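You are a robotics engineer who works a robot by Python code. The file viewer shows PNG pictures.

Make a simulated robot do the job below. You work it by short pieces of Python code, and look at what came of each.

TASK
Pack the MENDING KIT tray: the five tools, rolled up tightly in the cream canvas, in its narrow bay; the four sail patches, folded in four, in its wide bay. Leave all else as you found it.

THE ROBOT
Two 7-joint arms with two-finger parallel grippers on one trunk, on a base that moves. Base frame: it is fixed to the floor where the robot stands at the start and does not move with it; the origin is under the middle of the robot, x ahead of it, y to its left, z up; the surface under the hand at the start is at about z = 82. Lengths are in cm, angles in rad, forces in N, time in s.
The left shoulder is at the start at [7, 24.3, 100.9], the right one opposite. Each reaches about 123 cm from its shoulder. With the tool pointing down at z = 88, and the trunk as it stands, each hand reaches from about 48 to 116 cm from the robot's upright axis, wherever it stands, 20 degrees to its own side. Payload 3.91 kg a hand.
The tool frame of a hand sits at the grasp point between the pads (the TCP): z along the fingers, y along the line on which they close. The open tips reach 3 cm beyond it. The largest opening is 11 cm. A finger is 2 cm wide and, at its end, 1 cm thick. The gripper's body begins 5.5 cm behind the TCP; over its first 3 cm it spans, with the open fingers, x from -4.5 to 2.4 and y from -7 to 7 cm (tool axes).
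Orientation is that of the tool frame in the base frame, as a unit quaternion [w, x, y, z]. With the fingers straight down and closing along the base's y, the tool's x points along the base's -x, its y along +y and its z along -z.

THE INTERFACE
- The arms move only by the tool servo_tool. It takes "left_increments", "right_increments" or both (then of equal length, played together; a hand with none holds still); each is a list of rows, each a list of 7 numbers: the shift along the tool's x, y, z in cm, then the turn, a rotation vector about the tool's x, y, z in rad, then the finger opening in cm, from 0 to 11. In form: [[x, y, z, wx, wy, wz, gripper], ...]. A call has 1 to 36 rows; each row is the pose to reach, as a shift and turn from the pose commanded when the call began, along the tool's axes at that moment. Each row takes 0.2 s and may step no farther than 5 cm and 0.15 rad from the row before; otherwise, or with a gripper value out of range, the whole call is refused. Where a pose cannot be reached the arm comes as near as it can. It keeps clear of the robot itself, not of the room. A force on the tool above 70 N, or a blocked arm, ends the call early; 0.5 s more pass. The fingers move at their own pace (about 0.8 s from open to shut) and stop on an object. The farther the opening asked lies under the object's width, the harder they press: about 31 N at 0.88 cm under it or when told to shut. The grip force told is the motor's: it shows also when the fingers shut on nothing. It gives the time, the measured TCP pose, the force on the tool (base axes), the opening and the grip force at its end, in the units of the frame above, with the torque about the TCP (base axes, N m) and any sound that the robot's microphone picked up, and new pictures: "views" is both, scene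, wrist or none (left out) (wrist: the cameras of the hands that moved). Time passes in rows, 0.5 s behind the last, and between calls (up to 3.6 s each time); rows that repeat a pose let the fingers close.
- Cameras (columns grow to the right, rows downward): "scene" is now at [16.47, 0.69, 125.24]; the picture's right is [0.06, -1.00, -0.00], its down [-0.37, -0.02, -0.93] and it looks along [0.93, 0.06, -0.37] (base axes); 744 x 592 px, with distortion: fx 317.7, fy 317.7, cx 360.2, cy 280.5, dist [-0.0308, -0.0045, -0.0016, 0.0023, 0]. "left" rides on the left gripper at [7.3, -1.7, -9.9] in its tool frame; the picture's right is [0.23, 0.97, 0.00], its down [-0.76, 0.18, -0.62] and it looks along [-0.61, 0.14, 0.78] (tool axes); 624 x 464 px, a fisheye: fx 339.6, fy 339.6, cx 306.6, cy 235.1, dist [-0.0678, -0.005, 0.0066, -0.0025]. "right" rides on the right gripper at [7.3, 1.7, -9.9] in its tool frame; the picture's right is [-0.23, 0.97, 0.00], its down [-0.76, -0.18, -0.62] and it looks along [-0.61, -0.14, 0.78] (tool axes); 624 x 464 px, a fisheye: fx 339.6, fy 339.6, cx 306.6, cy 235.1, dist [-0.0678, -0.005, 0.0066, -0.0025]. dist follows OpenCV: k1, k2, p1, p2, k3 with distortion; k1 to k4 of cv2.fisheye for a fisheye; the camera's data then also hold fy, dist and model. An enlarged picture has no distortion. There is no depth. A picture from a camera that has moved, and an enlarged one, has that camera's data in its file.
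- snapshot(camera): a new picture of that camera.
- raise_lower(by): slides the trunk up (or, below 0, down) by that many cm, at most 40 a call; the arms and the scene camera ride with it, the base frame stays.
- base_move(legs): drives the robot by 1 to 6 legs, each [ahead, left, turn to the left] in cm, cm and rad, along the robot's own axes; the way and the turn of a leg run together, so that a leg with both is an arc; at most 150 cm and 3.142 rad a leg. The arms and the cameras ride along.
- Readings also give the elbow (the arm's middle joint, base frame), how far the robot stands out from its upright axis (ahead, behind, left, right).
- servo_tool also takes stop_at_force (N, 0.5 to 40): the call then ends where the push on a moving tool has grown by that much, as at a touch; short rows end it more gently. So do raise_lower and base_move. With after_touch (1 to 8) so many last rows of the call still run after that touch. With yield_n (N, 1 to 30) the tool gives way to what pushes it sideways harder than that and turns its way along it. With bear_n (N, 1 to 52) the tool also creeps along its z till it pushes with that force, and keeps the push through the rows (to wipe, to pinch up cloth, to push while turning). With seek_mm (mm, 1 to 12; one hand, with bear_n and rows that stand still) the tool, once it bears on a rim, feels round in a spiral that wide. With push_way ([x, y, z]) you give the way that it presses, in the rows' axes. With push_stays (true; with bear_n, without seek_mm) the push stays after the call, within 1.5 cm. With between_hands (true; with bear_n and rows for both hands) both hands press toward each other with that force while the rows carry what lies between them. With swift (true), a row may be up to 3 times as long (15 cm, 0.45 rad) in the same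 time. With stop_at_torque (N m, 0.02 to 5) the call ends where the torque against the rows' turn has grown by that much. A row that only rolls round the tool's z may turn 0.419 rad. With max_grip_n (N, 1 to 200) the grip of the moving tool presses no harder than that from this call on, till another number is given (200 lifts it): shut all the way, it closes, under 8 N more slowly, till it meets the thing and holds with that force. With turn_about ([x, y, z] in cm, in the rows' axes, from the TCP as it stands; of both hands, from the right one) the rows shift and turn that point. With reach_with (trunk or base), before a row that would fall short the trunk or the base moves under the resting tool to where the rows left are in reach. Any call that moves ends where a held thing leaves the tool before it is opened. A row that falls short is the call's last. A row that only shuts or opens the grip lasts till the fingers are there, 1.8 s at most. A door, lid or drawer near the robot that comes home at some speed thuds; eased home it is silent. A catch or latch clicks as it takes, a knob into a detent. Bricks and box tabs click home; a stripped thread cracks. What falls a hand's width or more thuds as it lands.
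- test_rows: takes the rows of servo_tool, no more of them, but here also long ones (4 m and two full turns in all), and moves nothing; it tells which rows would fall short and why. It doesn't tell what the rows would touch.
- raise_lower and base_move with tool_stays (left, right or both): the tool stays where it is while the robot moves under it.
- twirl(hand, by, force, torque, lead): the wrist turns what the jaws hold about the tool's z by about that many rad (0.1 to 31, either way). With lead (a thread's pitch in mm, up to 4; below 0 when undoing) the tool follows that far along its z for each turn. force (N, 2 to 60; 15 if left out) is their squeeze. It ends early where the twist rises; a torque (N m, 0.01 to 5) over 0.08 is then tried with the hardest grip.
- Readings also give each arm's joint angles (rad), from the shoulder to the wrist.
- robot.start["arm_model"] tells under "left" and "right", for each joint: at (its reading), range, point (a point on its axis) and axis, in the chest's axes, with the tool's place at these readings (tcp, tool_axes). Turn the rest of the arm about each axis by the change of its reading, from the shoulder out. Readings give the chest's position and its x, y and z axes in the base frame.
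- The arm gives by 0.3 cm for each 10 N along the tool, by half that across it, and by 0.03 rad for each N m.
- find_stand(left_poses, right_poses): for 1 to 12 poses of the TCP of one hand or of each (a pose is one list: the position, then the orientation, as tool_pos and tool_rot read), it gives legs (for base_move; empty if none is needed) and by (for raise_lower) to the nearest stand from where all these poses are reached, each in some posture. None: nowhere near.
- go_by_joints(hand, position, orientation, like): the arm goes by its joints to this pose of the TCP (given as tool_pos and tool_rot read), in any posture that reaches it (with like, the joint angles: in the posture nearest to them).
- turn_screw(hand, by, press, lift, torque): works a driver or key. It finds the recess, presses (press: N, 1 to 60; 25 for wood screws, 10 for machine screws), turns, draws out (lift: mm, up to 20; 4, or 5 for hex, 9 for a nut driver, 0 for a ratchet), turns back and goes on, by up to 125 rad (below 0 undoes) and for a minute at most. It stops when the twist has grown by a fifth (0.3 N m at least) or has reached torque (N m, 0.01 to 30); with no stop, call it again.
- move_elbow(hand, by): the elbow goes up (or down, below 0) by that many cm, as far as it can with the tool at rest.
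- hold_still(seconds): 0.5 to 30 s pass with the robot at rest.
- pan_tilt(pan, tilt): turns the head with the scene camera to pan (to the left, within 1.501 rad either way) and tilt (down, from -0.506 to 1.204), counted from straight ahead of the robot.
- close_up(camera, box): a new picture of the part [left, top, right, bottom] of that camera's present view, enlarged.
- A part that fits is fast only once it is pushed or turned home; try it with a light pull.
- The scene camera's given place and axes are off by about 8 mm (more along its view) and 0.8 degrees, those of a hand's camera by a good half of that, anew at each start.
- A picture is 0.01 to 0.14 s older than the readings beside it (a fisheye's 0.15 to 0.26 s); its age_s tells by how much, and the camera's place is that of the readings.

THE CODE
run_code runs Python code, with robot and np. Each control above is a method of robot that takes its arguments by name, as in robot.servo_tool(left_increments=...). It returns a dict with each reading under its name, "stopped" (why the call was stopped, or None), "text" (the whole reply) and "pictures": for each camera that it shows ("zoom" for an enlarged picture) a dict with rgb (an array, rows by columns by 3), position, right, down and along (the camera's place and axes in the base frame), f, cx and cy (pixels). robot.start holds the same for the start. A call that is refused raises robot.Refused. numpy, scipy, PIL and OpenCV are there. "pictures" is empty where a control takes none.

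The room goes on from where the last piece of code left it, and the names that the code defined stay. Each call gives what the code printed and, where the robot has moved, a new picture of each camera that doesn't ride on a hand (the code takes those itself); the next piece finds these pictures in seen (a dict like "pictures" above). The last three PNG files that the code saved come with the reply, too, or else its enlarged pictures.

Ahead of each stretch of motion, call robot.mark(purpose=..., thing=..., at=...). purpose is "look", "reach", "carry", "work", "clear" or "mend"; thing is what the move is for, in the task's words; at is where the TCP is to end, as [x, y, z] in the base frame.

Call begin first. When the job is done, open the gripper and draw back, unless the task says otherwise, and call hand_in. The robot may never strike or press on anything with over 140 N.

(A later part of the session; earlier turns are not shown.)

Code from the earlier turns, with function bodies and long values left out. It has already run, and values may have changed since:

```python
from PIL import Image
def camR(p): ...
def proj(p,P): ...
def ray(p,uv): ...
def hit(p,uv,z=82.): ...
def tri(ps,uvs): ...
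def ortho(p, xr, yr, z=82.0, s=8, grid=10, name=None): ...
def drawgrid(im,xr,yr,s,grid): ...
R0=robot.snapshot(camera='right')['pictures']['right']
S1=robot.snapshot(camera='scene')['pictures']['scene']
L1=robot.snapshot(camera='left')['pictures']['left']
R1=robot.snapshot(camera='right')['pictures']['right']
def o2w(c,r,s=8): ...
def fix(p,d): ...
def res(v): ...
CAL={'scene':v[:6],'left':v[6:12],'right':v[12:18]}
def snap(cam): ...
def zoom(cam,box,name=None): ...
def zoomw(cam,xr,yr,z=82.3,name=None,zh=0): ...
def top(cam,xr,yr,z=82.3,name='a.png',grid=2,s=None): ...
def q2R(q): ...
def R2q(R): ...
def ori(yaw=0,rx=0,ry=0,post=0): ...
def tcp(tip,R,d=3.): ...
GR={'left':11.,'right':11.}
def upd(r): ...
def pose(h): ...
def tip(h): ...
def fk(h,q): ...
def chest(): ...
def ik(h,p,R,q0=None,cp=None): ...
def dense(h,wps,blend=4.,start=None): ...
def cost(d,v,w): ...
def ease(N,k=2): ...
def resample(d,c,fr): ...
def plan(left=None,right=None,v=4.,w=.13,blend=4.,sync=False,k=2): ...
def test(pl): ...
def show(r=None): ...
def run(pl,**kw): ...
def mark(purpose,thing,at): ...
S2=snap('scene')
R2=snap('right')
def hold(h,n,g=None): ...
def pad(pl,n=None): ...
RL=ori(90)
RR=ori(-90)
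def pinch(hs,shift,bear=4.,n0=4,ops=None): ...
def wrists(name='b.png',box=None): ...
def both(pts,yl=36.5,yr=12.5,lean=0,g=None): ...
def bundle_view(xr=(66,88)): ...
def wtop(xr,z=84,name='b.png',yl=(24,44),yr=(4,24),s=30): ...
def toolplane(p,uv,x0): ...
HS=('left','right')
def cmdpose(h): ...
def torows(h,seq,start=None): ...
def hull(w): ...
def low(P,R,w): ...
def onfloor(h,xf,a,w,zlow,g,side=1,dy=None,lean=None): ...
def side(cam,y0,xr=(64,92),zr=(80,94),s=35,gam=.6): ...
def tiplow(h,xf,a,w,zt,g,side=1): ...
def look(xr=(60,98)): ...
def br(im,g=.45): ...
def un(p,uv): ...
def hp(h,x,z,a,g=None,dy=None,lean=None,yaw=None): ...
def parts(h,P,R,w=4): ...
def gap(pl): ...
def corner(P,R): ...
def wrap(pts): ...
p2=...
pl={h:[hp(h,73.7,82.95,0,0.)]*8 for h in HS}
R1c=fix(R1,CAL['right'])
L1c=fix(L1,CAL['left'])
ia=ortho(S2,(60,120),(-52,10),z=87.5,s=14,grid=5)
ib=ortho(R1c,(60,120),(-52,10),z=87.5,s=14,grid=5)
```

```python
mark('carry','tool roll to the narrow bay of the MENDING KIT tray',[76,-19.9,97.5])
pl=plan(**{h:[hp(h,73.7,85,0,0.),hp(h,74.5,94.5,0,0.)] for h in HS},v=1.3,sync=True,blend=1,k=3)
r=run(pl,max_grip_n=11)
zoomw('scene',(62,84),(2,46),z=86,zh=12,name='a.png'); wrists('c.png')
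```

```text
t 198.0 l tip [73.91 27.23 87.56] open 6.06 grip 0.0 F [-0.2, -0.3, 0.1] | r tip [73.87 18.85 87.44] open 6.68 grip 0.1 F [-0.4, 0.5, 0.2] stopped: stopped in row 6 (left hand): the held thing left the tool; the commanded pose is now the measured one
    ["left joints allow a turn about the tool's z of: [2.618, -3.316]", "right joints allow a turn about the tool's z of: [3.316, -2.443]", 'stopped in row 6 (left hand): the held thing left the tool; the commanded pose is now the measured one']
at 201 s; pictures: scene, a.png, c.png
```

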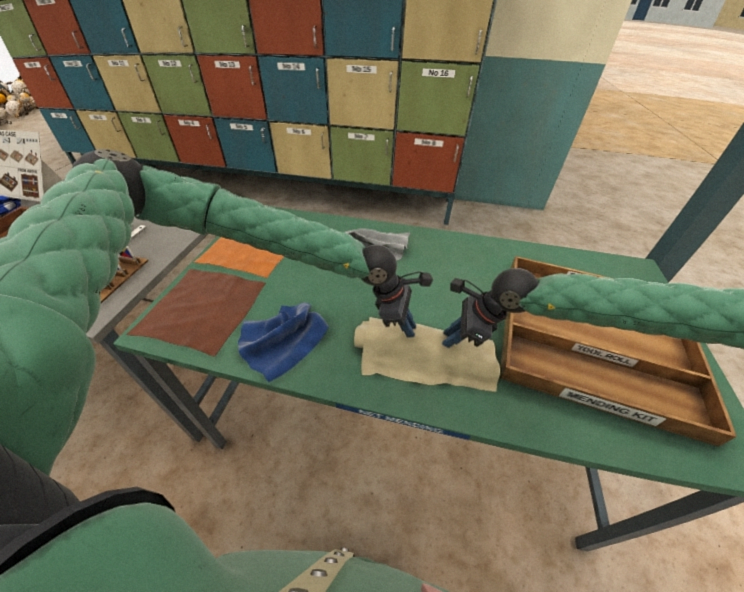

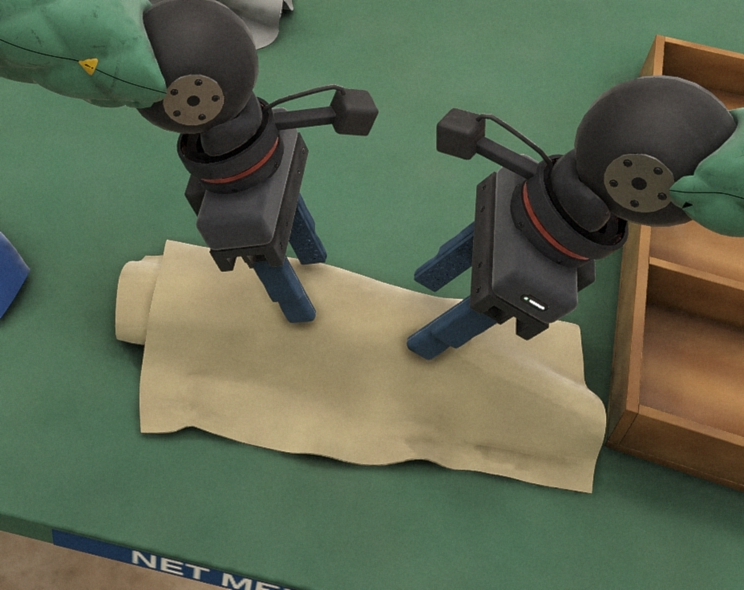

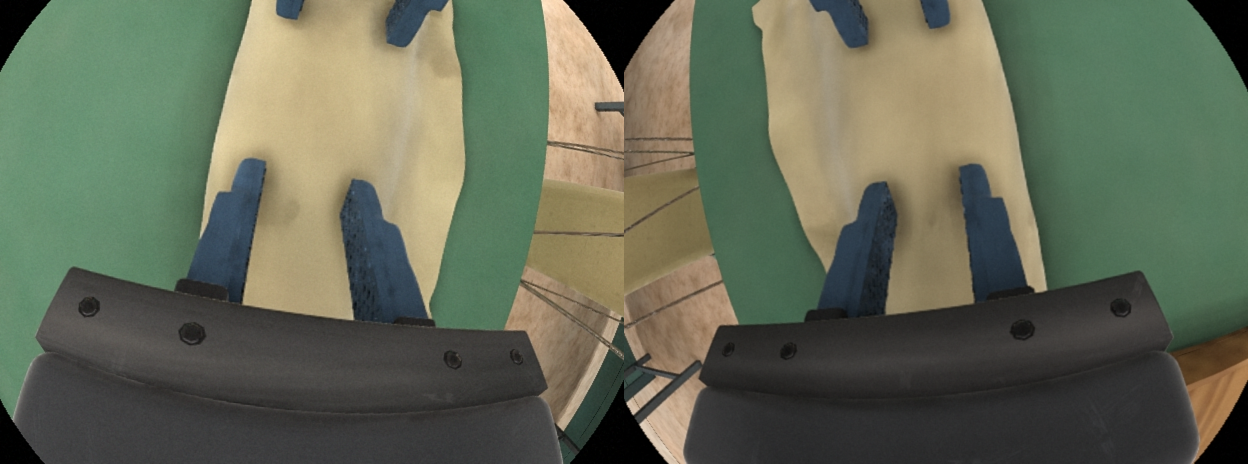

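```python
mark('mend','tool roll that slipped: grip anew at its ends',[73.3,23.8,92])
pl=plan(left=[(tcp([73.6,30,90],ori(90,-18)),ori(90,-18),11.),(tcp([73.3,37.3,88.5],RL),RL,11.)],right=[(tcp([73.6,16,90],ori(-90,18)),ori(-90,18),11.),(tcp([73.3,10.3,88.5],RR),RR,11.)],v=2,sync=True,blend=2)
print(gap(pl),test(pl)['text']); r=run(pl,max_grip_n=200)
top('scene',(56,90),(2,46),z=82.15,name='a.png'); wrists('c.png'); wtop((58,86),z=84.5,yl=(26,46),yr=(1,21))
```

```text
[3.2 3.6 4.8 6.  7.4 8.5 9. ] every row is in reach
t 204.0 l tip [73.39 37.28 88.54] open 10.95 grip 0.0 F [0.0, -0.7, 0.0] | r tip [73.3  10.28 88.48] open 11.00 grip 0.1 F [0.1, 0.6, 0.2] stopped: None
    ["left joints allow a turn about the tool's z of: [2.793, -3.316]", "right joints allow a turn about the tool's z of: [3.316, -2.793]"]
a.png scale 25.0 top x 90 left y 46
at 204 s; pictures: scene, a.png, c.png, b.png
```

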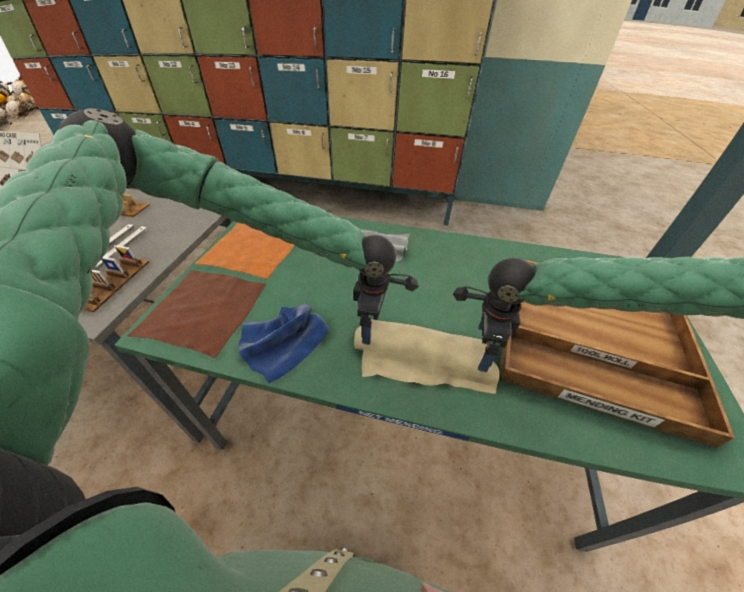

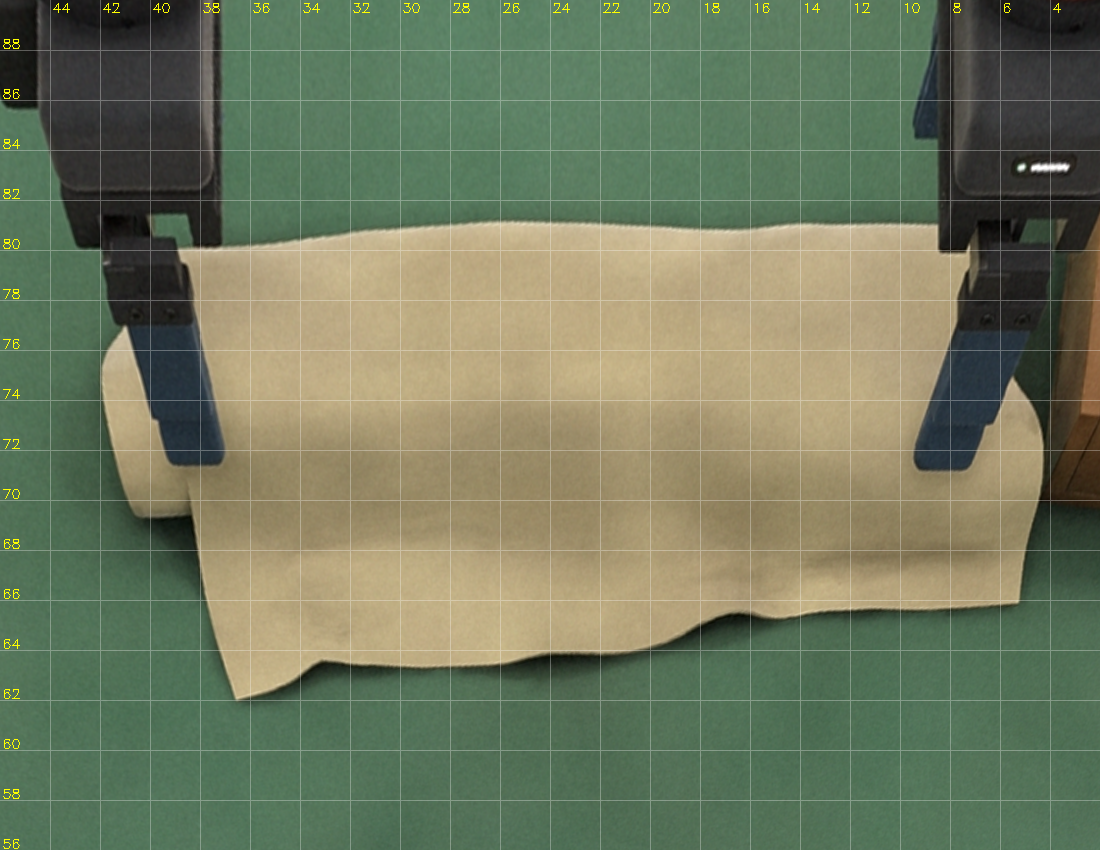

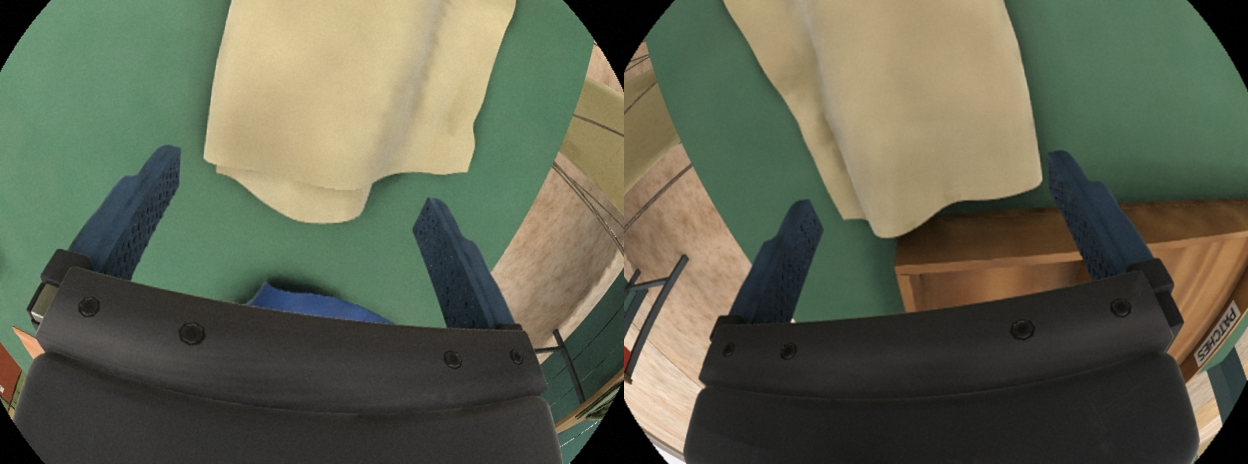

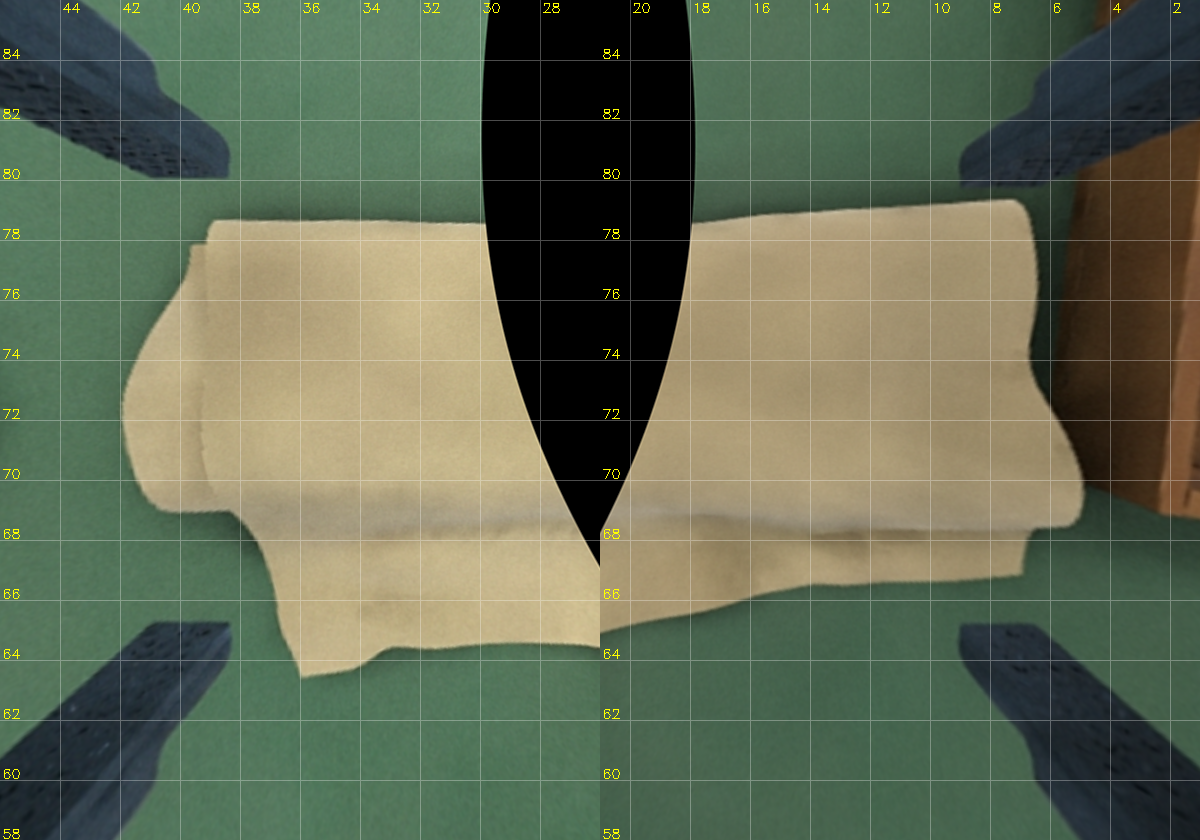

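```python
mark('mend','slack in the tool roll: squeeze it compact',[73.6,23.3,85.2])
RS=ori(-90,0,0,1); ELp=ori(90,-18)
pl=plan(left=[(tcp([68,43,90],ELp),ELp,11.),(tcp([63.5,42,88],ELp),ELp,0.)],right=[(tcp([73.4,14,89.5],RS),RS,11.),(tcp([73.6,23.3,89],RS),RS),(tcp([73.6,23.3,86.5],RS),RS)],v=2.2,blend=2)
print(gap(pl),test(pl)['text']); r=run(pl)
r=run(plan(right=[(tcp([73.6,23.3,82.25],RS),RS)],v=.8,k=1),stop_at_force=6)
if not r['stopped']:
    P=tcp([73.6,23.3,82.25],RS)
    r=run({'right':[(P,RS,6.2)]*8},max_grip_n=18)
p=snap('right'); Image.fromarray(br(p['rgb'],.8)).resize((936,696)).save('c.png')
top('scene',(56,90),(2,46),z=82.15,name='a.png');
```

```text
[9.  9.  9.  9.  9.1 8.5 7.4 7.8 8.1] every row is in reach
t 206.9 l tip [63.57 41.94 88.  ] open 0.00 grip 24.7 F [0.0, -0.5, 0.3] | r tip [73.56 23.27 86.55] open 11.00 grip 0.1 F [-0.1, 0.8, 0.4] stopped: None
    ["left joints allow a turn about the tool's z of: [2.793, -3.316]", "right joints allow a turn about the tool's z of: [3.142, -2.793]"]
t 209.1 l tip [63.59 41.97 87.97] open 0.00 grip 24.4 F [-0.3, -0.7, -0.3] | r tip [73.56 23.25 82.26] open 11.00 grip 0.0 F [0.0, 0.8, 0.7] stopped: None
    ["right joints allow a turn about the tool's z of: [3.665, -2.793]"]
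t 211.5 l tip [63.56 41.98 87.96] open 0.00 grip 24.5 F [-0.2, -0.7, 0.3] | r tip [73.65 23.35 82.31] open 6.08 grip 1.9 F [-0.6, 0.6, 0.8] stopped: None
    ['left_mean force: [-0.08, -0.69, 0.09]', 'right_mean force: [0.1, 0.39, 0.92]', "right joints allow a turn about the tool's z of: [3.665, -2.793]"]
a.png scale 25.0 top x 90 left y 46
at 212 s; pictures: scene, c.png, a.png
```

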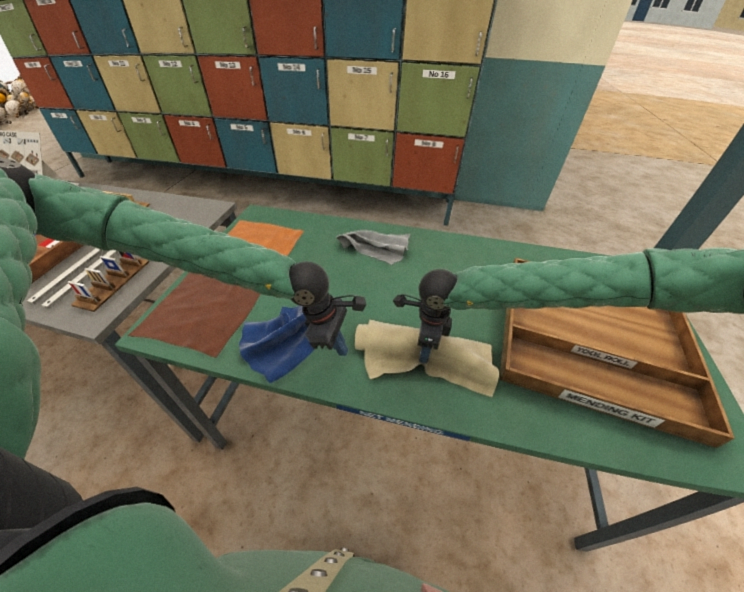

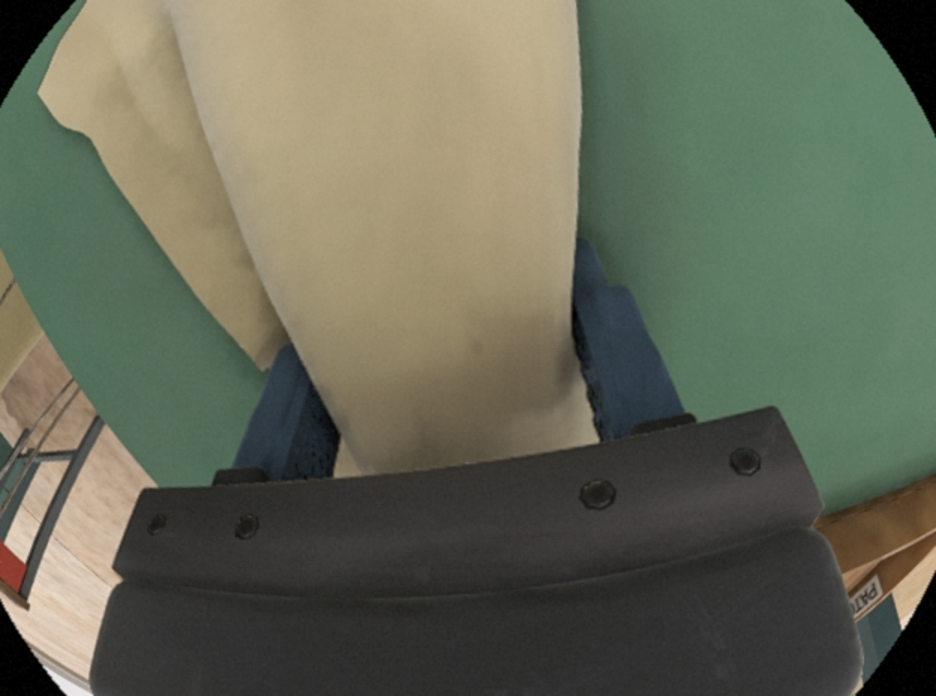

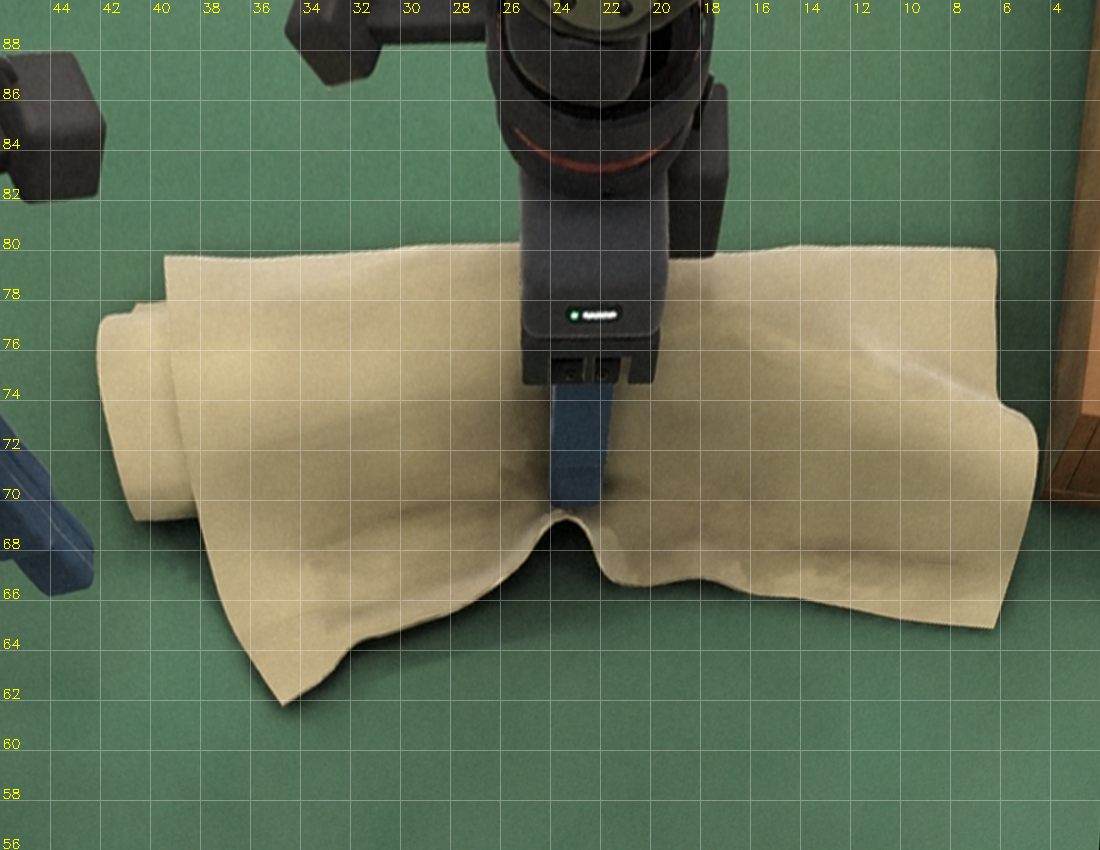

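```python
mark('reach','outer end of the cream canvas',[65.5,22.5,88])
P=tcp([73.6,23.3,82.3],RS)
pR=[(P+[0,0,.3],RS,7.),(P+[0,0,.5],RS,7.8),(P+[0,0,.8],RS,8.)]; GR['right']=8.
ELd=ori(90,-10); ERd=ori(-90,10)
pR+=plan(right=[(tcp([73.6,23.3,90],RS),RS),(tcp([68,14,90.5],ERd),ERd,3.),(tcp([66.6,13,86],ERd),ERd,3.)],v=2.5,blend=2)['right'][1:]
pL=hold('left',8)+plan(left=[(tcp([65,33,86],ELd),ELd,3.)],v=2)['left']
pl=pad({'left':pL,'right':pR}); print(gap(pl),test(pl)['text']); r=run(pl,max_grip_n=200)
top('scene',(56,90),(2,46),z=82.15,name='a.png'); wrists('c.png'); wtop((58,86),z=82.5,yl=(24,44),yr=(2,22))
```

```text
[ 9.1  9.   8.9  8.5  8.1  8.1  8.8 10.2 11.3 11.9 11.9 10.3  8.4  7.1  6.4] every row is in reach
t 215.8 l tip [64.94 33.04 85.96] open 2.99 grip 0.1 F [0.2, -0.3, 0.1] | r tip [66.56 13.04 85.81] open 2.94 grip 0.0 F [-0.2, 0.4, 0.5] stopped: None
    ["left joints allow a turn about the tool's z of: [2.967, -3.142]", "right joints allow a turn about the tool's z of: [3.316, -2.967]"]
a.png scale 25.0 top x 90 left y 46
at 216 s; pictures: scene, a.png, c.png, b.png
```

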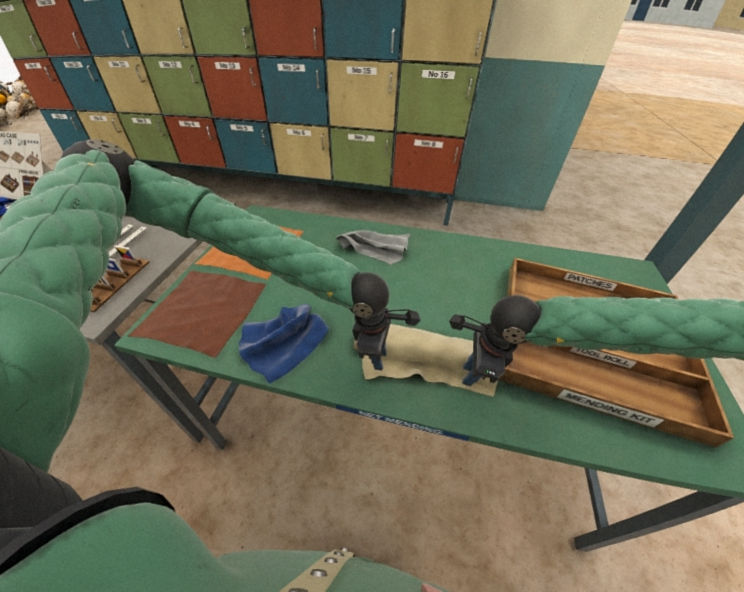

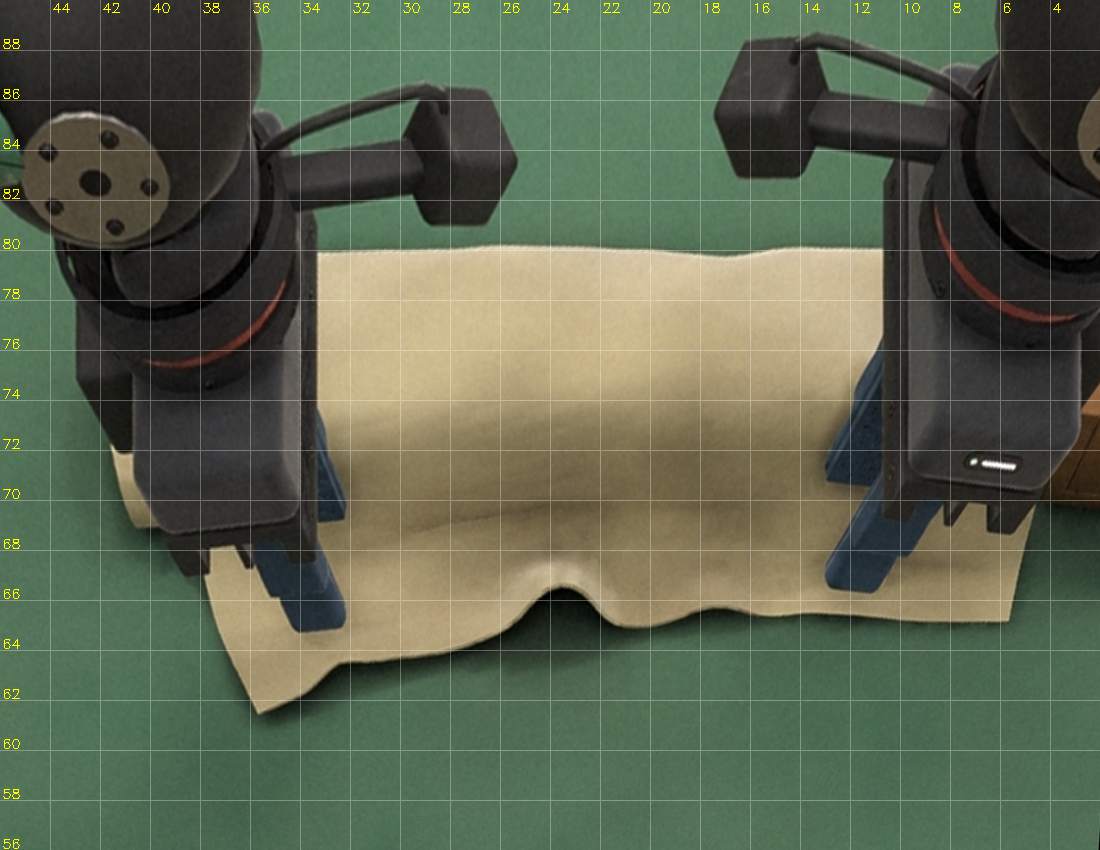

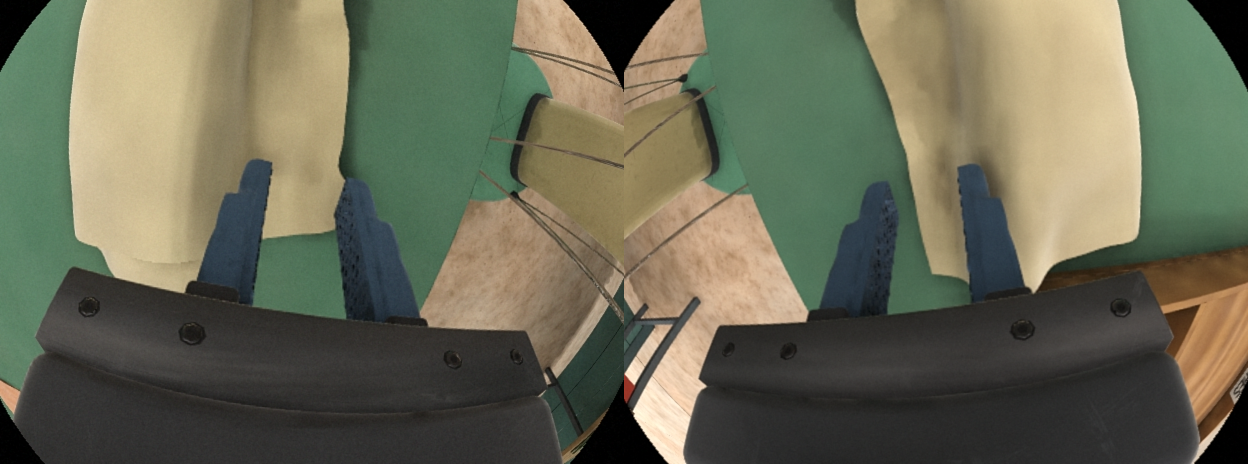

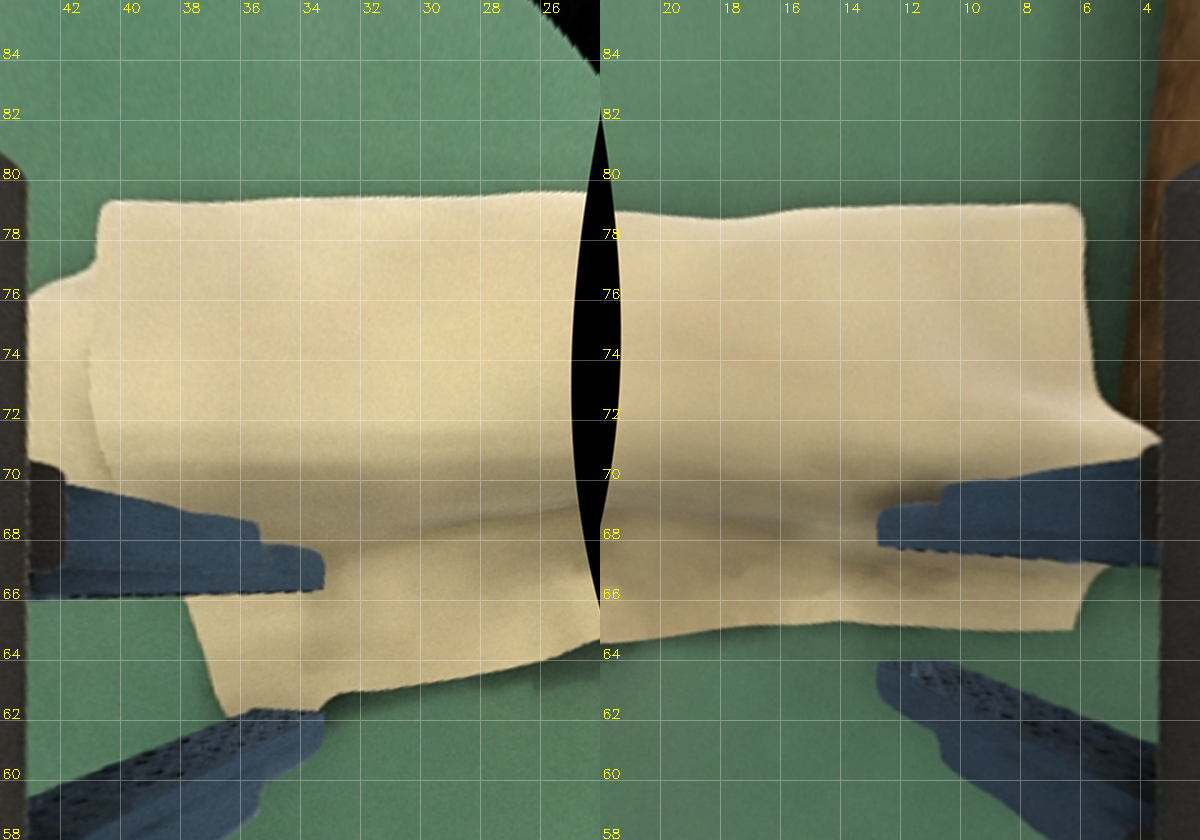

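```python
mark('work','pulling the outer turn of the canvas tight',[60.5,23,85.2])
pl=plan(left=[(tcp([65.2,33,84],ELd),ELd,0.),(tcp([65.2,33,82.6],ELd),ELd,0.)],right=[(tcp([66.7,13,84],ERd),ERd,0.),(tcp([66.7,13,82.6],ERd),ERd,0.)],v=.8,k=1,blend=1)
r=run(pad(pl,7))
pl={}
for h in HS:
    p,R=pose(h); pl[h]=[(p+[0,0,-.25],R,0.)]*3+[(p+[-d,0,-.25],R,0.) for d in np.arange(.5,4.6,.5)]
r=run(pl,bear_n=6)
top('scene',(54,88),(2,46),z=82.15,name='a.png'); wrists('c.png'); wtop((56,84),z=82.5,yl=(24,44),yr=(2,22))
```

```text
t 217.4 l tip [65.14 32.97 82.55] open 0.00 grip 24.2 F [-0.1, -0.5, 0.3] | r tip [66.66 12.98 82.65] open 0.00 grip 24.2 F [0.2, 0.3, 0.3] stopped: None
    ["left joints allow a turn about the tool's z of: [3.142, -3.316]", "right joints allow a turn about the tool's z of: [3.316, -2.967]"]
t 220.3 l tip [60.8  32.97 82.31] open 0.00 grip 24.4 F [1.6, -1.1, 4.9] | r tip [62.21 13.07 82.33] open 0.00 grip 24.5 F [2.1, 0.0, 7.1] stopped: None
    ["left joints allow a turn about the tool's z of: [3.316, -3.142]", "right joints allow a turn about the tool's z of: [3.316, -3.142]"]
a.png scale 25.0 top x 88 left y 46
at 220 s; pictures: scene, a.png, c.png, b.png
```

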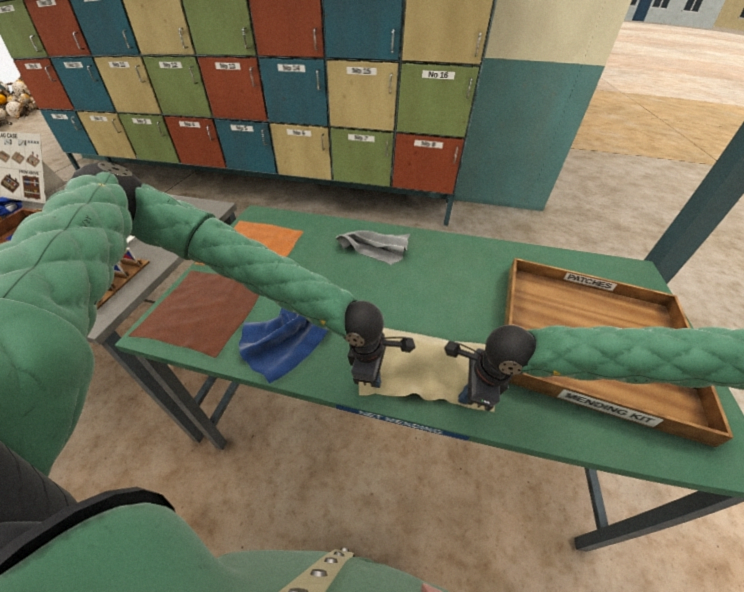

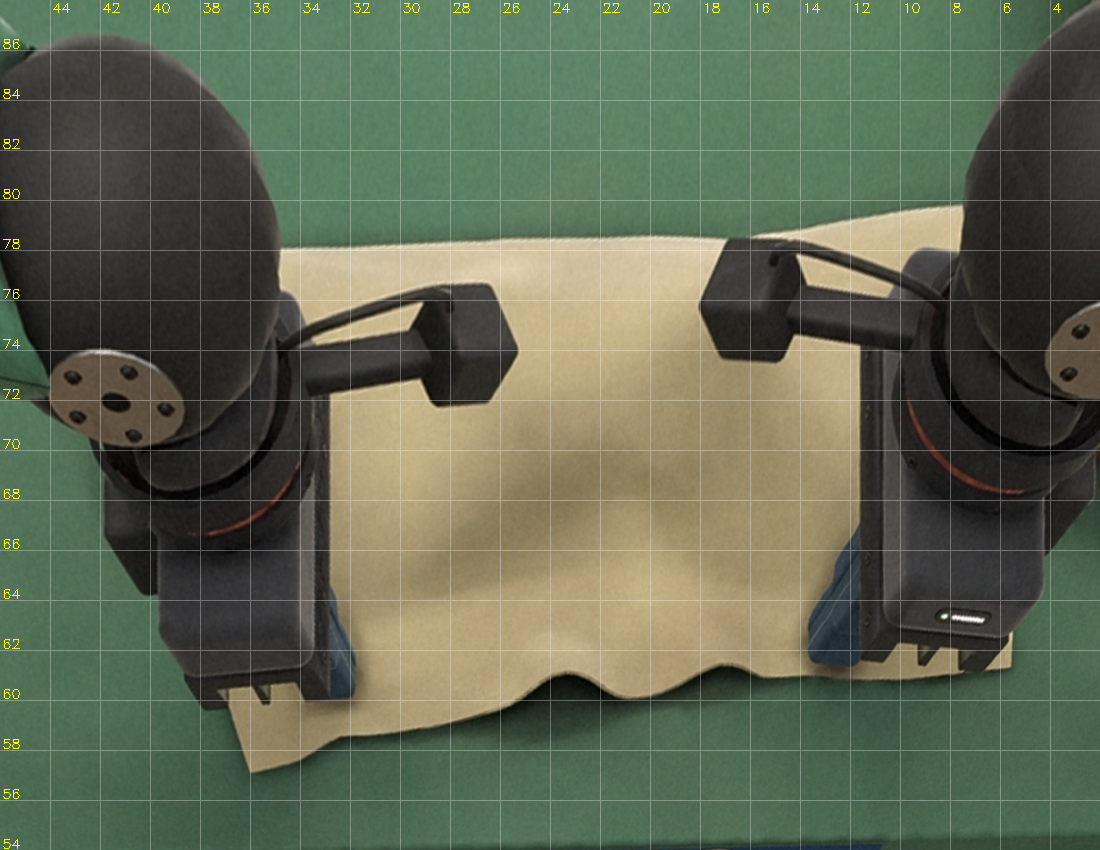

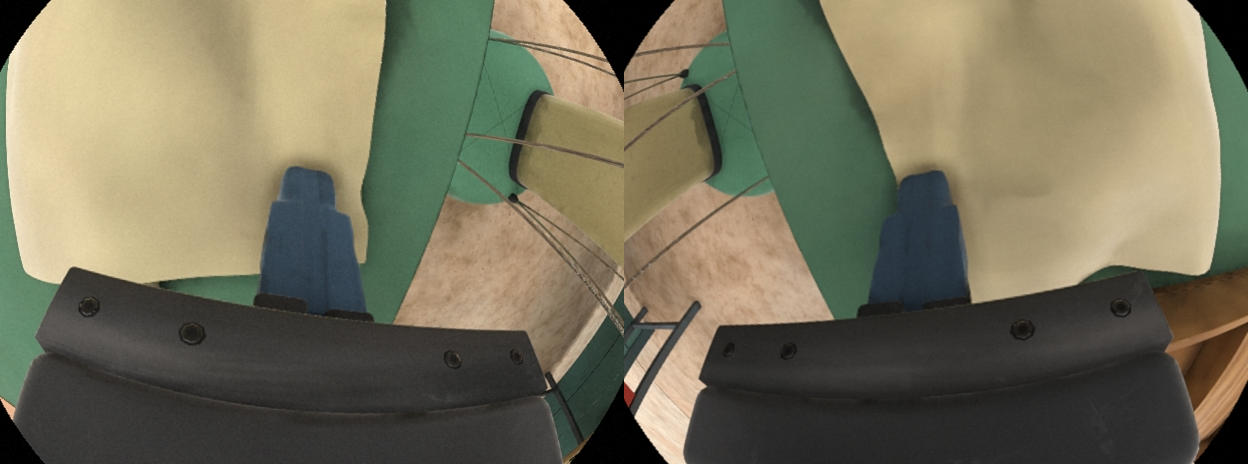

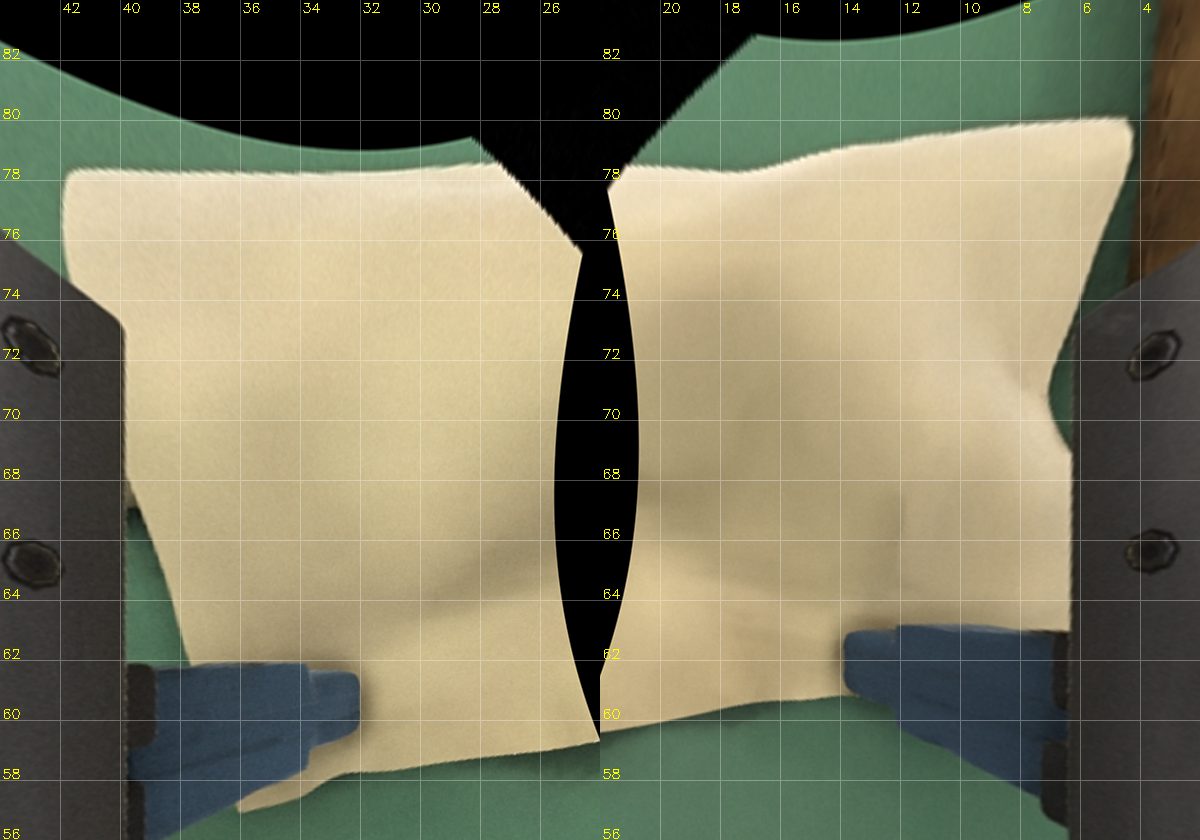

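```python
mark('reach','ends of the tool roll',[71,23.8,91])
pl=plan(left=[(tcp([60.8,33,86],ELd),ELd,0.),(tcp([66,36,90],RL),RL,11.),(tcp([71,37.2,88],RL),RL,11.)],right=[(tcp([62.2,13,86],ERd),ERd,0.),(tcp([66.5,11,90],RR),RR,11.),(tcp([71.3,10.5,88],RR),RR,11.)],v=2,sync=True,blend=2)
r=run(pl)
top('scene',(54,88),(2,46),z=82.15,name='a.png'); wrists('c.png'); wtop((56,84),z=84,yl=(26,46),yr=(1,21))
```

```text
t 222.9 l tip [70.91 37.21 87.86] open 10.97 grip 0.1 F [0.2, -0.6, 0.2] | r tip [71.38 10.57 87.92] open 11.00 grip 0.1 F [-0.4, 0.8, 0.3] stopped: None
    ["left joints allow a turn about the tool's z of: [2.793, -3.316]", "right joints allow a turn about the tool's z of: [3.316, -2.793]"]
a.png scale 25.0 top x 88 left y 46
at 223 s; pictures: scene, a.png, c.png, b.png
```

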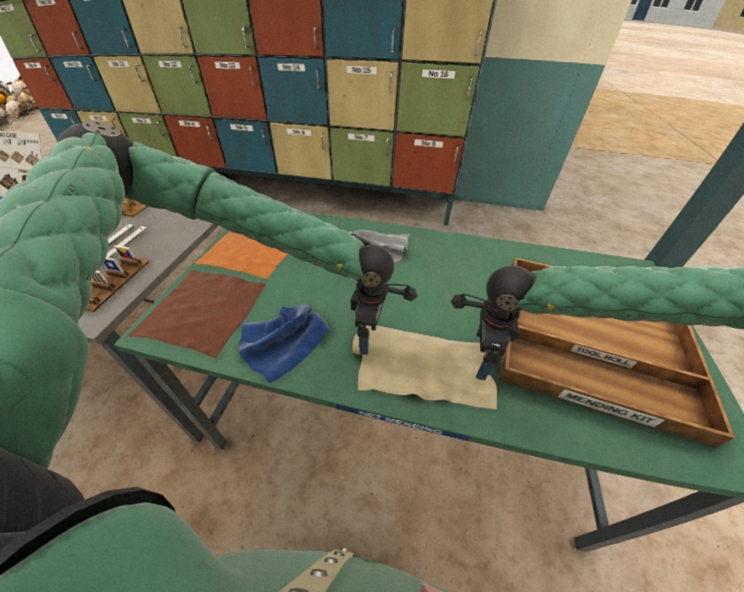

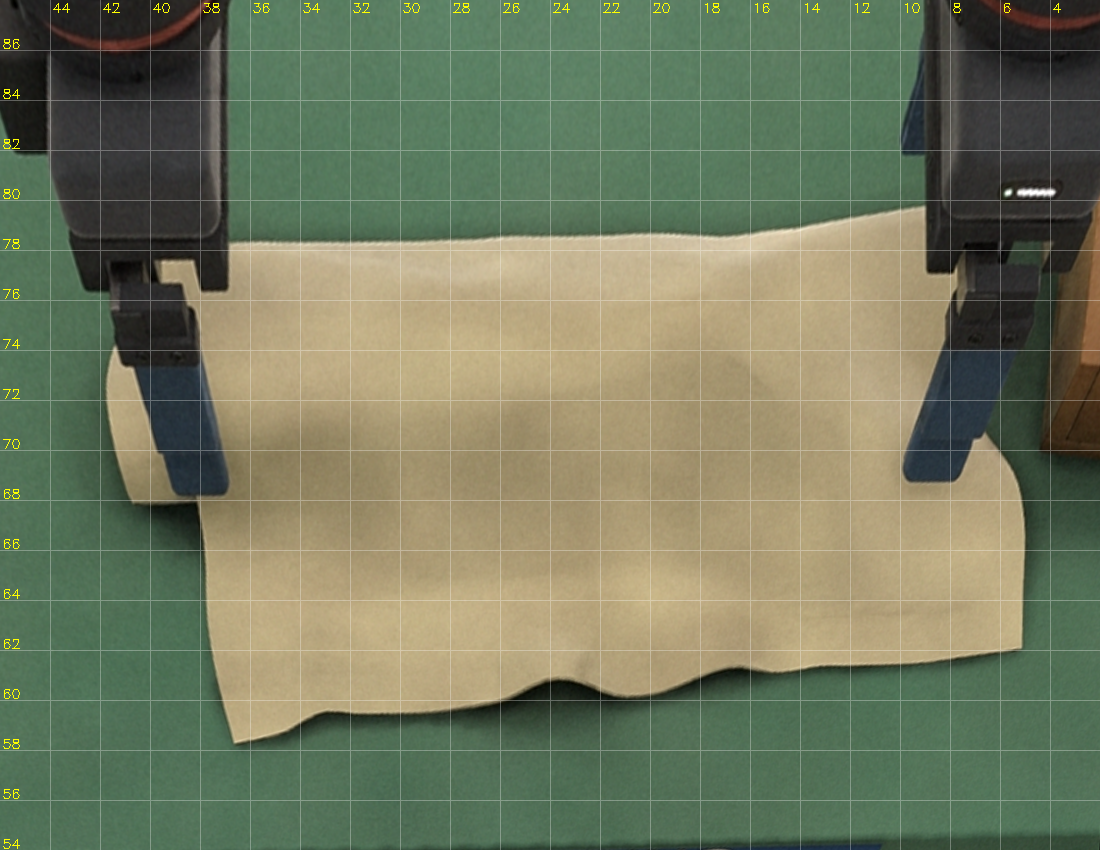

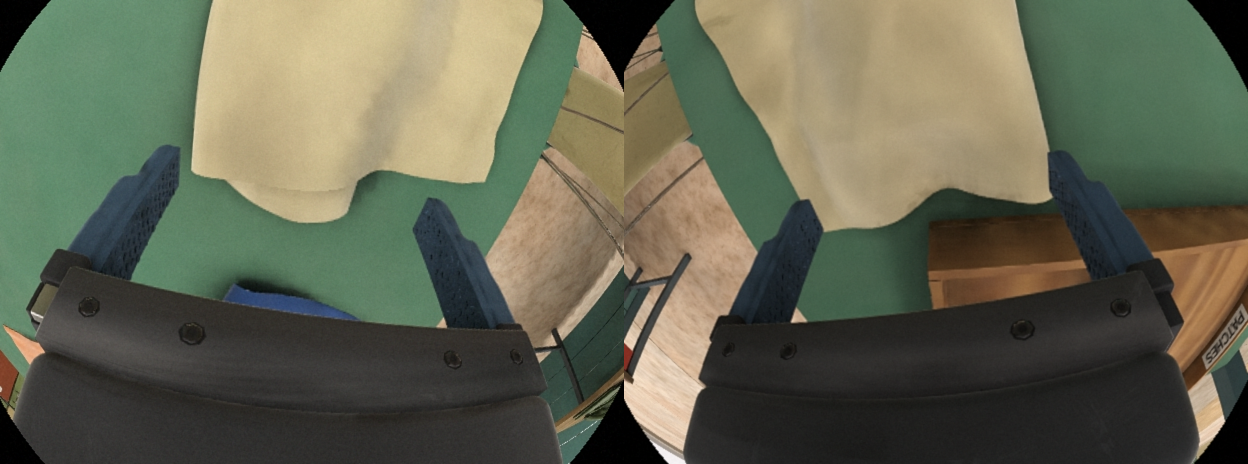

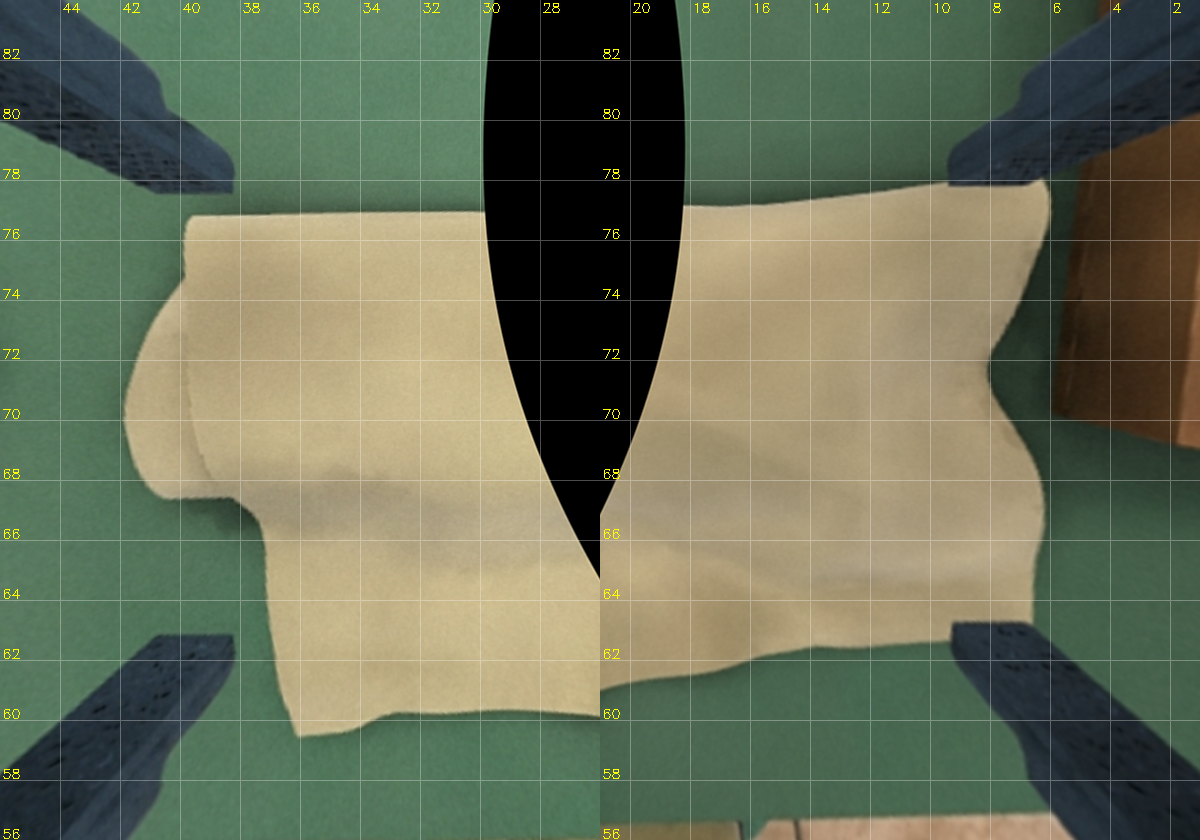

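```python
import inspect
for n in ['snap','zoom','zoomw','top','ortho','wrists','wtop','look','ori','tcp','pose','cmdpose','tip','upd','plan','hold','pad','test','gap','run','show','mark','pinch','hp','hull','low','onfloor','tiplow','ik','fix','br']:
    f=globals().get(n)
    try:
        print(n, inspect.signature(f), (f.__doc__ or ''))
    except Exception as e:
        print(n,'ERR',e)
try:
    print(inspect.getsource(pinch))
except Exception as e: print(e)
show()
top('scene',(50,90),(0,48),84,'t1.png')
```

```text
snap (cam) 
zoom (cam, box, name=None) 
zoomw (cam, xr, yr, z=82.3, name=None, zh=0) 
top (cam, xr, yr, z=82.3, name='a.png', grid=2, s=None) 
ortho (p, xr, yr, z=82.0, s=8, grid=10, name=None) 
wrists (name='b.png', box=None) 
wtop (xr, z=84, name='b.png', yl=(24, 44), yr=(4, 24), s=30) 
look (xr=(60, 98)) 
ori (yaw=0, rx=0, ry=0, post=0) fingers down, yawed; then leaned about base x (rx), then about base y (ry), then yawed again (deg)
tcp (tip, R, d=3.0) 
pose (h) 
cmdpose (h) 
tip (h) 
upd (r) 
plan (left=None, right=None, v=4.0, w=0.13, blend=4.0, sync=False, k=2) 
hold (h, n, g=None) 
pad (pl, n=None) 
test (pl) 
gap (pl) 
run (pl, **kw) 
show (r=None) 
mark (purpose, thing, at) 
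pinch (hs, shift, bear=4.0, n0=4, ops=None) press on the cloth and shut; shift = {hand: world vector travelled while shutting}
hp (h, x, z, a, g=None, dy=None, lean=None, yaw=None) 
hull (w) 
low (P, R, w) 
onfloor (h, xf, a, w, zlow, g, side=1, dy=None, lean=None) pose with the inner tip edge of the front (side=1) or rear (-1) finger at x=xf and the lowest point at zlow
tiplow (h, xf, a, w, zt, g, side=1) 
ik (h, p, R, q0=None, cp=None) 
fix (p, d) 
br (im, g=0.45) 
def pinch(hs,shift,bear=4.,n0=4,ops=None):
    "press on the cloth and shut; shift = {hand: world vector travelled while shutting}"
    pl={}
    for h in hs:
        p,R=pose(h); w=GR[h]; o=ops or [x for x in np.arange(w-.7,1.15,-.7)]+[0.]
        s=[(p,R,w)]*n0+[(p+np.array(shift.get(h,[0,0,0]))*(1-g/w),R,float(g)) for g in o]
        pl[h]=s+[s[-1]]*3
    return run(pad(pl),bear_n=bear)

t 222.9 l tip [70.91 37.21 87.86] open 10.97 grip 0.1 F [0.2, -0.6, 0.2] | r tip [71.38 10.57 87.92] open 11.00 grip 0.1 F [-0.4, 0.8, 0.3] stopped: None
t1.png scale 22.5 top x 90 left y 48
at 223 s; pictures: t1.png
```

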